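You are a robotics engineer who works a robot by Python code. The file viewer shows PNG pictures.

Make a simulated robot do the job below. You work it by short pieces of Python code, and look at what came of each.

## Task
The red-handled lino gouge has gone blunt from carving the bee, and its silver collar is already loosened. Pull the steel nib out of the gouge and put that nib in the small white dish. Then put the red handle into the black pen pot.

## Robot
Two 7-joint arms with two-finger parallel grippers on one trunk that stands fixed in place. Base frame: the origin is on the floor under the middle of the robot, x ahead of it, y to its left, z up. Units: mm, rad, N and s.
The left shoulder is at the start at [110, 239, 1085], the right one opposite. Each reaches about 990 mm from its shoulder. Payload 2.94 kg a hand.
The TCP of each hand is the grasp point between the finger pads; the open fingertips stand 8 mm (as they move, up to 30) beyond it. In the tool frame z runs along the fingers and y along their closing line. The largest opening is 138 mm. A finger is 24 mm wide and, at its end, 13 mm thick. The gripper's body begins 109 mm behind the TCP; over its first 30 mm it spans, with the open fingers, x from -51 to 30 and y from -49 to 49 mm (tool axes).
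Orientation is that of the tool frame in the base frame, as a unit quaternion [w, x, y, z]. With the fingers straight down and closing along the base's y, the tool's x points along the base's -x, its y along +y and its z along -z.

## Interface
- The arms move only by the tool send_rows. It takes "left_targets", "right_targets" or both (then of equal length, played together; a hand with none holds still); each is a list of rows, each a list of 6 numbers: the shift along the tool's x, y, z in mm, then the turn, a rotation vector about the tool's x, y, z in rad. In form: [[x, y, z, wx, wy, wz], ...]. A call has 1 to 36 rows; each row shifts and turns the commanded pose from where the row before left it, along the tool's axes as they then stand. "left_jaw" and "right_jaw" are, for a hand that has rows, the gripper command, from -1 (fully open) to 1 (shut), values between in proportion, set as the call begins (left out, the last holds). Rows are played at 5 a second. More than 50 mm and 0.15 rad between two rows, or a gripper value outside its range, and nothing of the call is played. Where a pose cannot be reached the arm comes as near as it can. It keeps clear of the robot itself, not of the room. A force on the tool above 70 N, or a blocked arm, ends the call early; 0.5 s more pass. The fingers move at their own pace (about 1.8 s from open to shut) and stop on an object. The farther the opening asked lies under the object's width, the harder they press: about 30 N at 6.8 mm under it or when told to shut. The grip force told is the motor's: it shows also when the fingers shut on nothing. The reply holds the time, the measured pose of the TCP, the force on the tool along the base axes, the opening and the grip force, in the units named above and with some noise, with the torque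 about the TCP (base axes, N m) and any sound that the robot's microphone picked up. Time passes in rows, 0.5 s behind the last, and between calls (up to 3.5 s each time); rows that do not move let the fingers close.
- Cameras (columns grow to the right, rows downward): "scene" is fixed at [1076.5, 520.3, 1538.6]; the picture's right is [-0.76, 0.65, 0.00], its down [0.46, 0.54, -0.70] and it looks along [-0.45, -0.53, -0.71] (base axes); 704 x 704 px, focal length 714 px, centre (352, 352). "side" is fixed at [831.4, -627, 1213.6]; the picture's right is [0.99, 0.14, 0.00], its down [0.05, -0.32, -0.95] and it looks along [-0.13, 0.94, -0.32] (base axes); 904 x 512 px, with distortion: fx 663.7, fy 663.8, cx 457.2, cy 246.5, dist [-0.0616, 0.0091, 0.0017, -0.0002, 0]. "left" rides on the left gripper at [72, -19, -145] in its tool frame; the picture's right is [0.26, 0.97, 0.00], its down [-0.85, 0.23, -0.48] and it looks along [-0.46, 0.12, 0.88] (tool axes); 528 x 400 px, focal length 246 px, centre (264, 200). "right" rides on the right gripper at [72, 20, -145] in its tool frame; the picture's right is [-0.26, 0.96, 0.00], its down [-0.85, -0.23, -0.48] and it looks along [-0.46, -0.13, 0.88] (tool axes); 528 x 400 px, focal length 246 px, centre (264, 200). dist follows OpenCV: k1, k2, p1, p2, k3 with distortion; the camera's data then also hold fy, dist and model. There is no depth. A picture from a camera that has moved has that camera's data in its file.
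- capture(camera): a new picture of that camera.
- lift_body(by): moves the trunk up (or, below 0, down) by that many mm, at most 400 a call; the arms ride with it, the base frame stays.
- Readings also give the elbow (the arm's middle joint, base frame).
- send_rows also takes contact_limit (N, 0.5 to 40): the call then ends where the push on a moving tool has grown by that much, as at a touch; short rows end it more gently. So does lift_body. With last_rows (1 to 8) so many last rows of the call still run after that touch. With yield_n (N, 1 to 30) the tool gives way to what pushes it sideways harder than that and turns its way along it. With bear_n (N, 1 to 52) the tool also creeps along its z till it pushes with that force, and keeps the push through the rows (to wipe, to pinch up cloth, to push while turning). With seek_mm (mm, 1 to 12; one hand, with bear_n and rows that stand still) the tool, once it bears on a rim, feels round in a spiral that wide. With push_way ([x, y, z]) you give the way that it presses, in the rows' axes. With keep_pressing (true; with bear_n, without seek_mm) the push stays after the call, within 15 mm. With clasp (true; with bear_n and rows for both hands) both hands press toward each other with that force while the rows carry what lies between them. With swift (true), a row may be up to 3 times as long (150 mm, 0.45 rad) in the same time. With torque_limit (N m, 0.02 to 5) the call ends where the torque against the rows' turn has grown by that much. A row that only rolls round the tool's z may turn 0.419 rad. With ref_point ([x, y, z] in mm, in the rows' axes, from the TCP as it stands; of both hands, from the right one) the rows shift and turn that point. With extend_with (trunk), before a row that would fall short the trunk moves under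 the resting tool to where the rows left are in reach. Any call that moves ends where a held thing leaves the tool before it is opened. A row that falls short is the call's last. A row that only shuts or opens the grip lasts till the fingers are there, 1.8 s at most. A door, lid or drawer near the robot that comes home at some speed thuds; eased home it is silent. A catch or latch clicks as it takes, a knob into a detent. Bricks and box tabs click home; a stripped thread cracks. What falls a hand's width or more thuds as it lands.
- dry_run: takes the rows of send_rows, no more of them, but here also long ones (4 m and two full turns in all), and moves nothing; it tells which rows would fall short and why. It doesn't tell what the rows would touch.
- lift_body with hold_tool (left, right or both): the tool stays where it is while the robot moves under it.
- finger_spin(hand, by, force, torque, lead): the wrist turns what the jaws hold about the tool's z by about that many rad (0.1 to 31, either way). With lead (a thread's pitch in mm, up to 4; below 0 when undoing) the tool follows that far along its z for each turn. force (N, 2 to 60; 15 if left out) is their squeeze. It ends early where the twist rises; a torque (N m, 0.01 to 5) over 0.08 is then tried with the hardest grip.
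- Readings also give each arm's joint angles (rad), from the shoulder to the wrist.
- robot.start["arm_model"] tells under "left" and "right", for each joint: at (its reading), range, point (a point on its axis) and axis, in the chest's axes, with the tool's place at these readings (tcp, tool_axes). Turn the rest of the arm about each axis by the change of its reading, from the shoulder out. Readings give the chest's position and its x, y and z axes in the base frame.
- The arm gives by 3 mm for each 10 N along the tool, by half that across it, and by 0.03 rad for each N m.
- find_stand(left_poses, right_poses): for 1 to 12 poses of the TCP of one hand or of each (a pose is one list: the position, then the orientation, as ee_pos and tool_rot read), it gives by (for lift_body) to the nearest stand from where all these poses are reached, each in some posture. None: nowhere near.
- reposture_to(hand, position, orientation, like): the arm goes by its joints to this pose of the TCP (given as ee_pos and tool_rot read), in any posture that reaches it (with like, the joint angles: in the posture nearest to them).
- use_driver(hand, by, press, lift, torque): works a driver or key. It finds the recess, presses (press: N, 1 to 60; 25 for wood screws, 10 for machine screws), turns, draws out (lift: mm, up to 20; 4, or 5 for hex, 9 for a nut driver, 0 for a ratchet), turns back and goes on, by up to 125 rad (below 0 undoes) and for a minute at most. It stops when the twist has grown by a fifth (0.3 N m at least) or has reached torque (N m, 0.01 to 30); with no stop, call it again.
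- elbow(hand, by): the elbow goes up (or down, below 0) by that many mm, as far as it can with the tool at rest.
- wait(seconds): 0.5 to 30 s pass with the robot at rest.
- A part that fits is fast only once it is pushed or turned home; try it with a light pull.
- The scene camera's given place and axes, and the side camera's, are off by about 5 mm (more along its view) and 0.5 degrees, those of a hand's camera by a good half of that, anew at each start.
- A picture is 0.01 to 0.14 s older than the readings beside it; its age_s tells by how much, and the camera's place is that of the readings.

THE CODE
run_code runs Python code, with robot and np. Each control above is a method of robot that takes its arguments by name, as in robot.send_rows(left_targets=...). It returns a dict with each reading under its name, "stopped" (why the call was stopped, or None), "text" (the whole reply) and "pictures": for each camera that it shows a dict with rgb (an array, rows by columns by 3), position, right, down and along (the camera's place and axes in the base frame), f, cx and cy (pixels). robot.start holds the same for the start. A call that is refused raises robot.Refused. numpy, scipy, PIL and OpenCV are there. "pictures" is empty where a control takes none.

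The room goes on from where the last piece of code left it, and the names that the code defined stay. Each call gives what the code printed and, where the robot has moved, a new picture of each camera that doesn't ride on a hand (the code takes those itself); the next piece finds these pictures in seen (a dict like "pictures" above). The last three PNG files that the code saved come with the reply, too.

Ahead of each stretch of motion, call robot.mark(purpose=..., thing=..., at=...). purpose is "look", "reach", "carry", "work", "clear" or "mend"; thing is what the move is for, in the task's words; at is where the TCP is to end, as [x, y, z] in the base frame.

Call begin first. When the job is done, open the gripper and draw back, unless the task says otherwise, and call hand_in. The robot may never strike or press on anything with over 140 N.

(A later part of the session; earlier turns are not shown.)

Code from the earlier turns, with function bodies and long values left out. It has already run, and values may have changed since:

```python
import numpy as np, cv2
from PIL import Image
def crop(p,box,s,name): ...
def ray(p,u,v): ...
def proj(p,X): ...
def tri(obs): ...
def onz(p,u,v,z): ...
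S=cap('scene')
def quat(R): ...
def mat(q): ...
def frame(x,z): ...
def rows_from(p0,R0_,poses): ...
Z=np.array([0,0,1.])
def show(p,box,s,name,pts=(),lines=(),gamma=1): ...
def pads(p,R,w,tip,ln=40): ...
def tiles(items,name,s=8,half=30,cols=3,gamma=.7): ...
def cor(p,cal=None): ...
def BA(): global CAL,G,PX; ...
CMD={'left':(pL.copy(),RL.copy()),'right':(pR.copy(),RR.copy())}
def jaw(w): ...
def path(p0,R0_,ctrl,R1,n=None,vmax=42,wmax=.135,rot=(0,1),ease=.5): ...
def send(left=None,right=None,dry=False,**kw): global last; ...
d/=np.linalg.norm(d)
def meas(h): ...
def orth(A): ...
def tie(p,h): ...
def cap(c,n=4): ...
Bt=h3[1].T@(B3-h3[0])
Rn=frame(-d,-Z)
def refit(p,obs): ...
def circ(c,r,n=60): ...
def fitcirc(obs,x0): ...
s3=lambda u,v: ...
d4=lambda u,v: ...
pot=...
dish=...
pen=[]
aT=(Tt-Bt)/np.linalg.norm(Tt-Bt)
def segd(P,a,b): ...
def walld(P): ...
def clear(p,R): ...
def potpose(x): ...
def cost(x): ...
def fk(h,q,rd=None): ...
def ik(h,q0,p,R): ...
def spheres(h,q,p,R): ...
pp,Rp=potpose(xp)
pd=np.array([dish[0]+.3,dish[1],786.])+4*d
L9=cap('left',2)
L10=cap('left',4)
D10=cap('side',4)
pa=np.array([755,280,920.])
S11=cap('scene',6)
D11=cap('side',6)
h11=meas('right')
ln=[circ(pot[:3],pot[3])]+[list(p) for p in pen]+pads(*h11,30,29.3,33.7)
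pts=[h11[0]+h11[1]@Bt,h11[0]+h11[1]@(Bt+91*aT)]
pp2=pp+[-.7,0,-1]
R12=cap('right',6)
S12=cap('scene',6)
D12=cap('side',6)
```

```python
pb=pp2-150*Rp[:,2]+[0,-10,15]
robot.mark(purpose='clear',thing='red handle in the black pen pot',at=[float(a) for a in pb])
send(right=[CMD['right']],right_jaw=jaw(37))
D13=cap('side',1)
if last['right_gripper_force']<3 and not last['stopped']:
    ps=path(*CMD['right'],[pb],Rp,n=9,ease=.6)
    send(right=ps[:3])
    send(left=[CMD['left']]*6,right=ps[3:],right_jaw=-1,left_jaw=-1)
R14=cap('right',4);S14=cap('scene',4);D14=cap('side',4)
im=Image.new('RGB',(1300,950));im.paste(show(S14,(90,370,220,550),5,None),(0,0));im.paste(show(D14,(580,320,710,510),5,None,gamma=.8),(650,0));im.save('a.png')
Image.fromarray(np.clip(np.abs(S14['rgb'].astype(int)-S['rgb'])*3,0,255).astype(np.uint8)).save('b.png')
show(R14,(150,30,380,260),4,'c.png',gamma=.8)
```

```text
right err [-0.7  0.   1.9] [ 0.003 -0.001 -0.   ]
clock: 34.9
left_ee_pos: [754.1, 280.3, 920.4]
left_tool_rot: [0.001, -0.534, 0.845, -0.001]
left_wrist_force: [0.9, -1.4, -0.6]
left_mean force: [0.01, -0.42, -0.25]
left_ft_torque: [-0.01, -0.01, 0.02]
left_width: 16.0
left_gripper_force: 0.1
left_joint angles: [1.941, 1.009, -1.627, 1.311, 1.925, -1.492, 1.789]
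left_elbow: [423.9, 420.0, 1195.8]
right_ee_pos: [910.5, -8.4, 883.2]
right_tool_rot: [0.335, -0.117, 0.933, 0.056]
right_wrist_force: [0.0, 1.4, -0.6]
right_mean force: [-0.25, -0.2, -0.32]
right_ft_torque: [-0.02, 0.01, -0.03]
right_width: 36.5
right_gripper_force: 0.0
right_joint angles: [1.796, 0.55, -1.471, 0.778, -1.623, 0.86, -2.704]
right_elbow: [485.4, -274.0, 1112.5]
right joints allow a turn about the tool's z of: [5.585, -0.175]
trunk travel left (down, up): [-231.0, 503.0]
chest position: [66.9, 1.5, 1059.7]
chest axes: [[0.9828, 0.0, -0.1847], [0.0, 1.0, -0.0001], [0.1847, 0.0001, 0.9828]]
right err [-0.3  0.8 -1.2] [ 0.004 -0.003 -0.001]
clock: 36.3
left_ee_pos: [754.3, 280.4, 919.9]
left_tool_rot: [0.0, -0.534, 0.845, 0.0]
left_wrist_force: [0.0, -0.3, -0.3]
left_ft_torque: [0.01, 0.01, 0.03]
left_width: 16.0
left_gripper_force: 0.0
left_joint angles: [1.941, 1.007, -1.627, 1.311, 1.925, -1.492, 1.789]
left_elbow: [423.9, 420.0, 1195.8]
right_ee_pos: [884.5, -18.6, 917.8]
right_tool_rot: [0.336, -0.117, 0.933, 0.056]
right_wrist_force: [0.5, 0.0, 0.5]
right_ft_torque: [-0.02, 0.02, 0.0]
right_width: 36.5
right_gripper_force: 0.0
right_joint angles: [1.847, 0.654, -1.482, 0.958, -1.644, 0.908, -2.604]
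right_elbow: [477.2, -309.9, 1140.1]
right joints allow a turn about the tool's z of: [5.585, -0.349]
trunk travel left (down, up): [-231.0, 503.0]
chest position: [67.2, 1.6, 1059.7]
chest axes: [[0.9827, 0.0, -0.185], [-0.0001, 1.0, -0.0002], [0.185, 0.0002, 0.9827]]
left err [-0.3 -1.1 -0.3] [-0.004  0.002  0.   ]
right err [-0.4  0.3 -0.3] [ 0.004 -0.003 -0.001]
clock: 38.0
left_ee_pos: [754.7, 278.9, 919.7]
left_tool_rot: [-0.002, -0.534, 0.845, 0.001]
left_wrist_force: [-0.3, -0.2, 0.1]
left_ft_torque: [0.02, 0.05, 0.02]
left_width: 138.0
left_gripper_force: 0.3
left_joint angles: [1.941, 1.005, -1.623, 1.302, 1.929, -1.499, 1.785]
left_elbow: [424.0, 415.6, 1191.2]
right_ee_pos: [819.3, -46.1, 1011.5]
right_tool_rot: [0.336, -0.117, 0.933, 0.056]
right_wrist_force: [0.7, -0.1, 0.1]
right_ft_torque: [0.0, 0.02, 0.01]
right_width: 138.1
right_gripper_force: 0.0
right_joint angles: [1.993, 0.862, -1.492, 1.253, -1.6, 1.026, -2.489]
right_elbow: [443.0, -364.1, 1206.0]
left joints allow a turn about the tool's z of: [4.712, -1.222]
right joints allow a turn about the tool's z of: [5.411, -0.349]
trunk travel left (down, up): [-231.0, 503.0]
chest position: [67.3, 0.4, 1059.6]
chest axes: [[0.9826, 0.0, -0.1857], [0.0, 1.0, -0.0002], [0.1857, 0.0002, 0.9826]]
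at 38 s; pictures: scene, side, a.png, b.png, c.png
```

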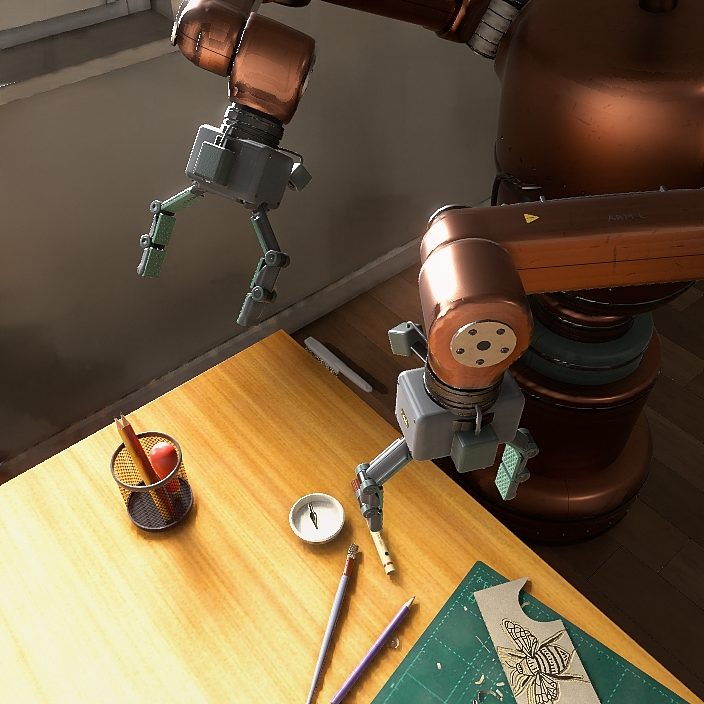

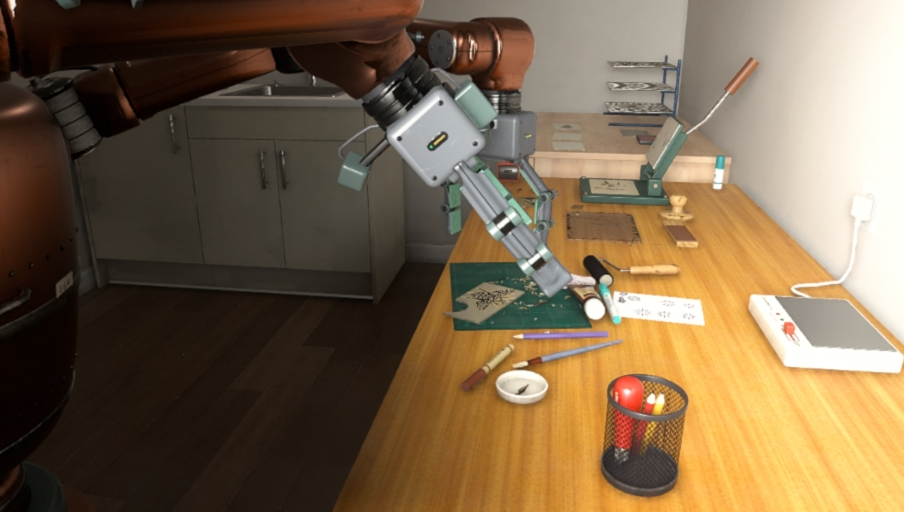

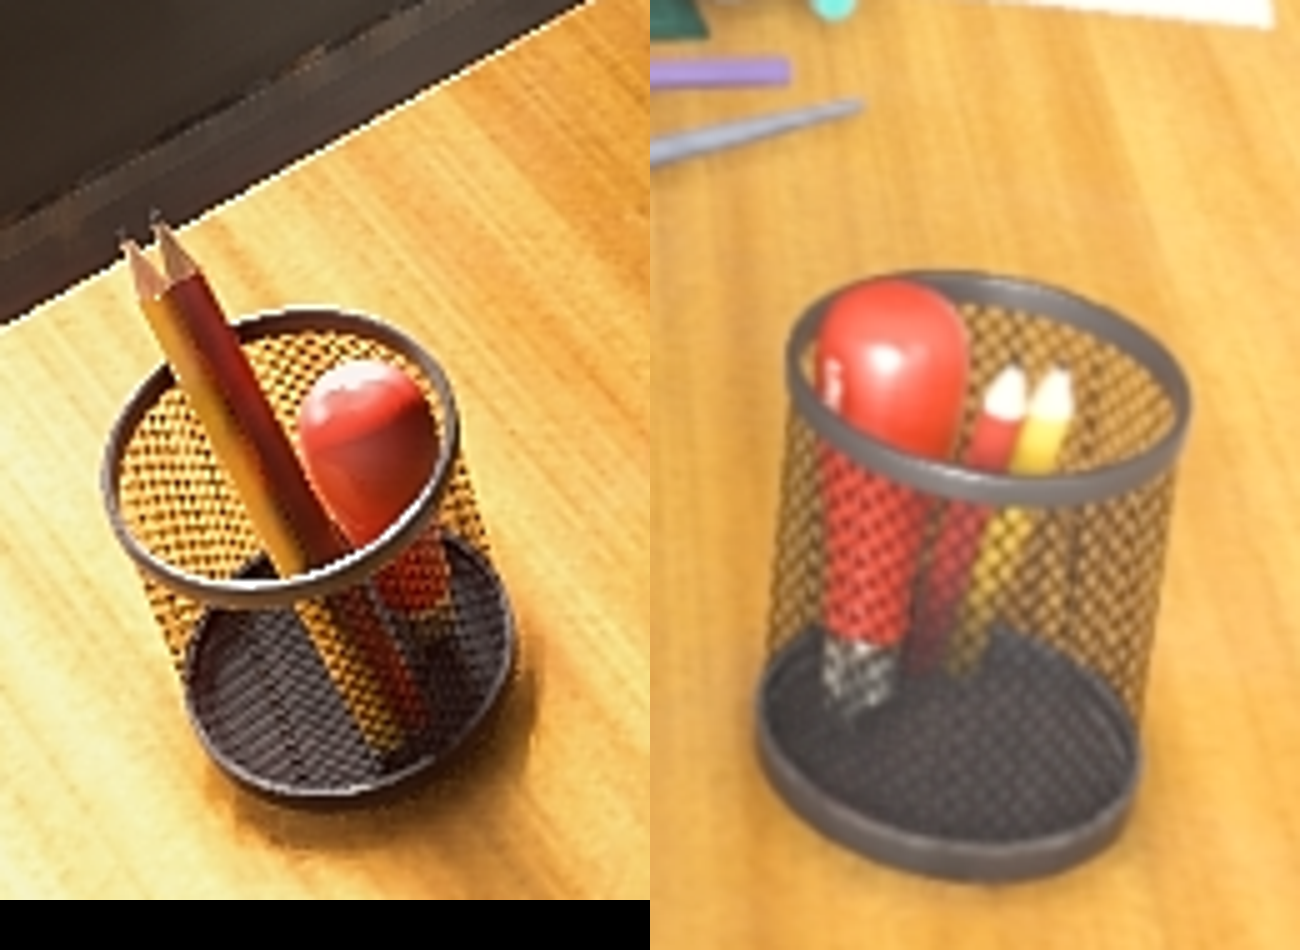

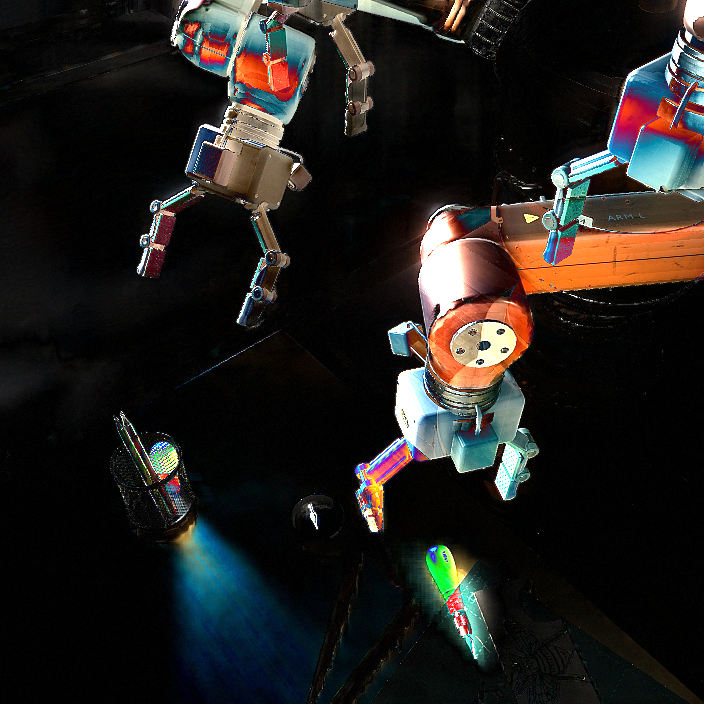

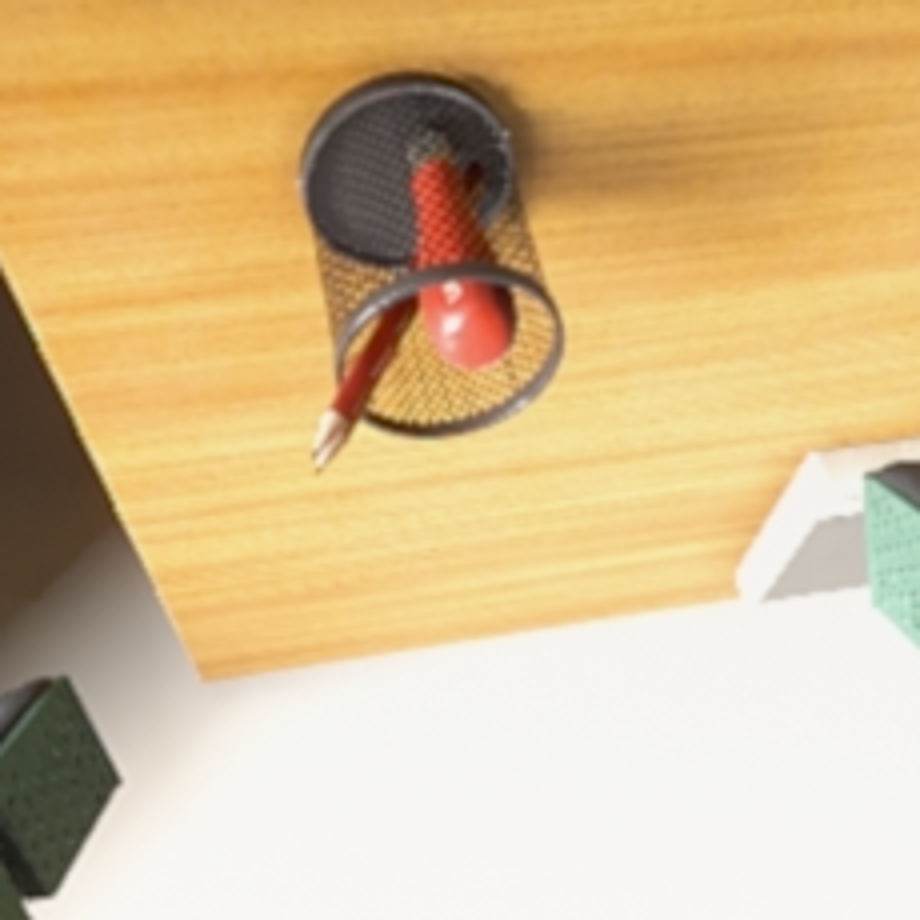

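Request:
hand_in()

```text
Handed in.
```

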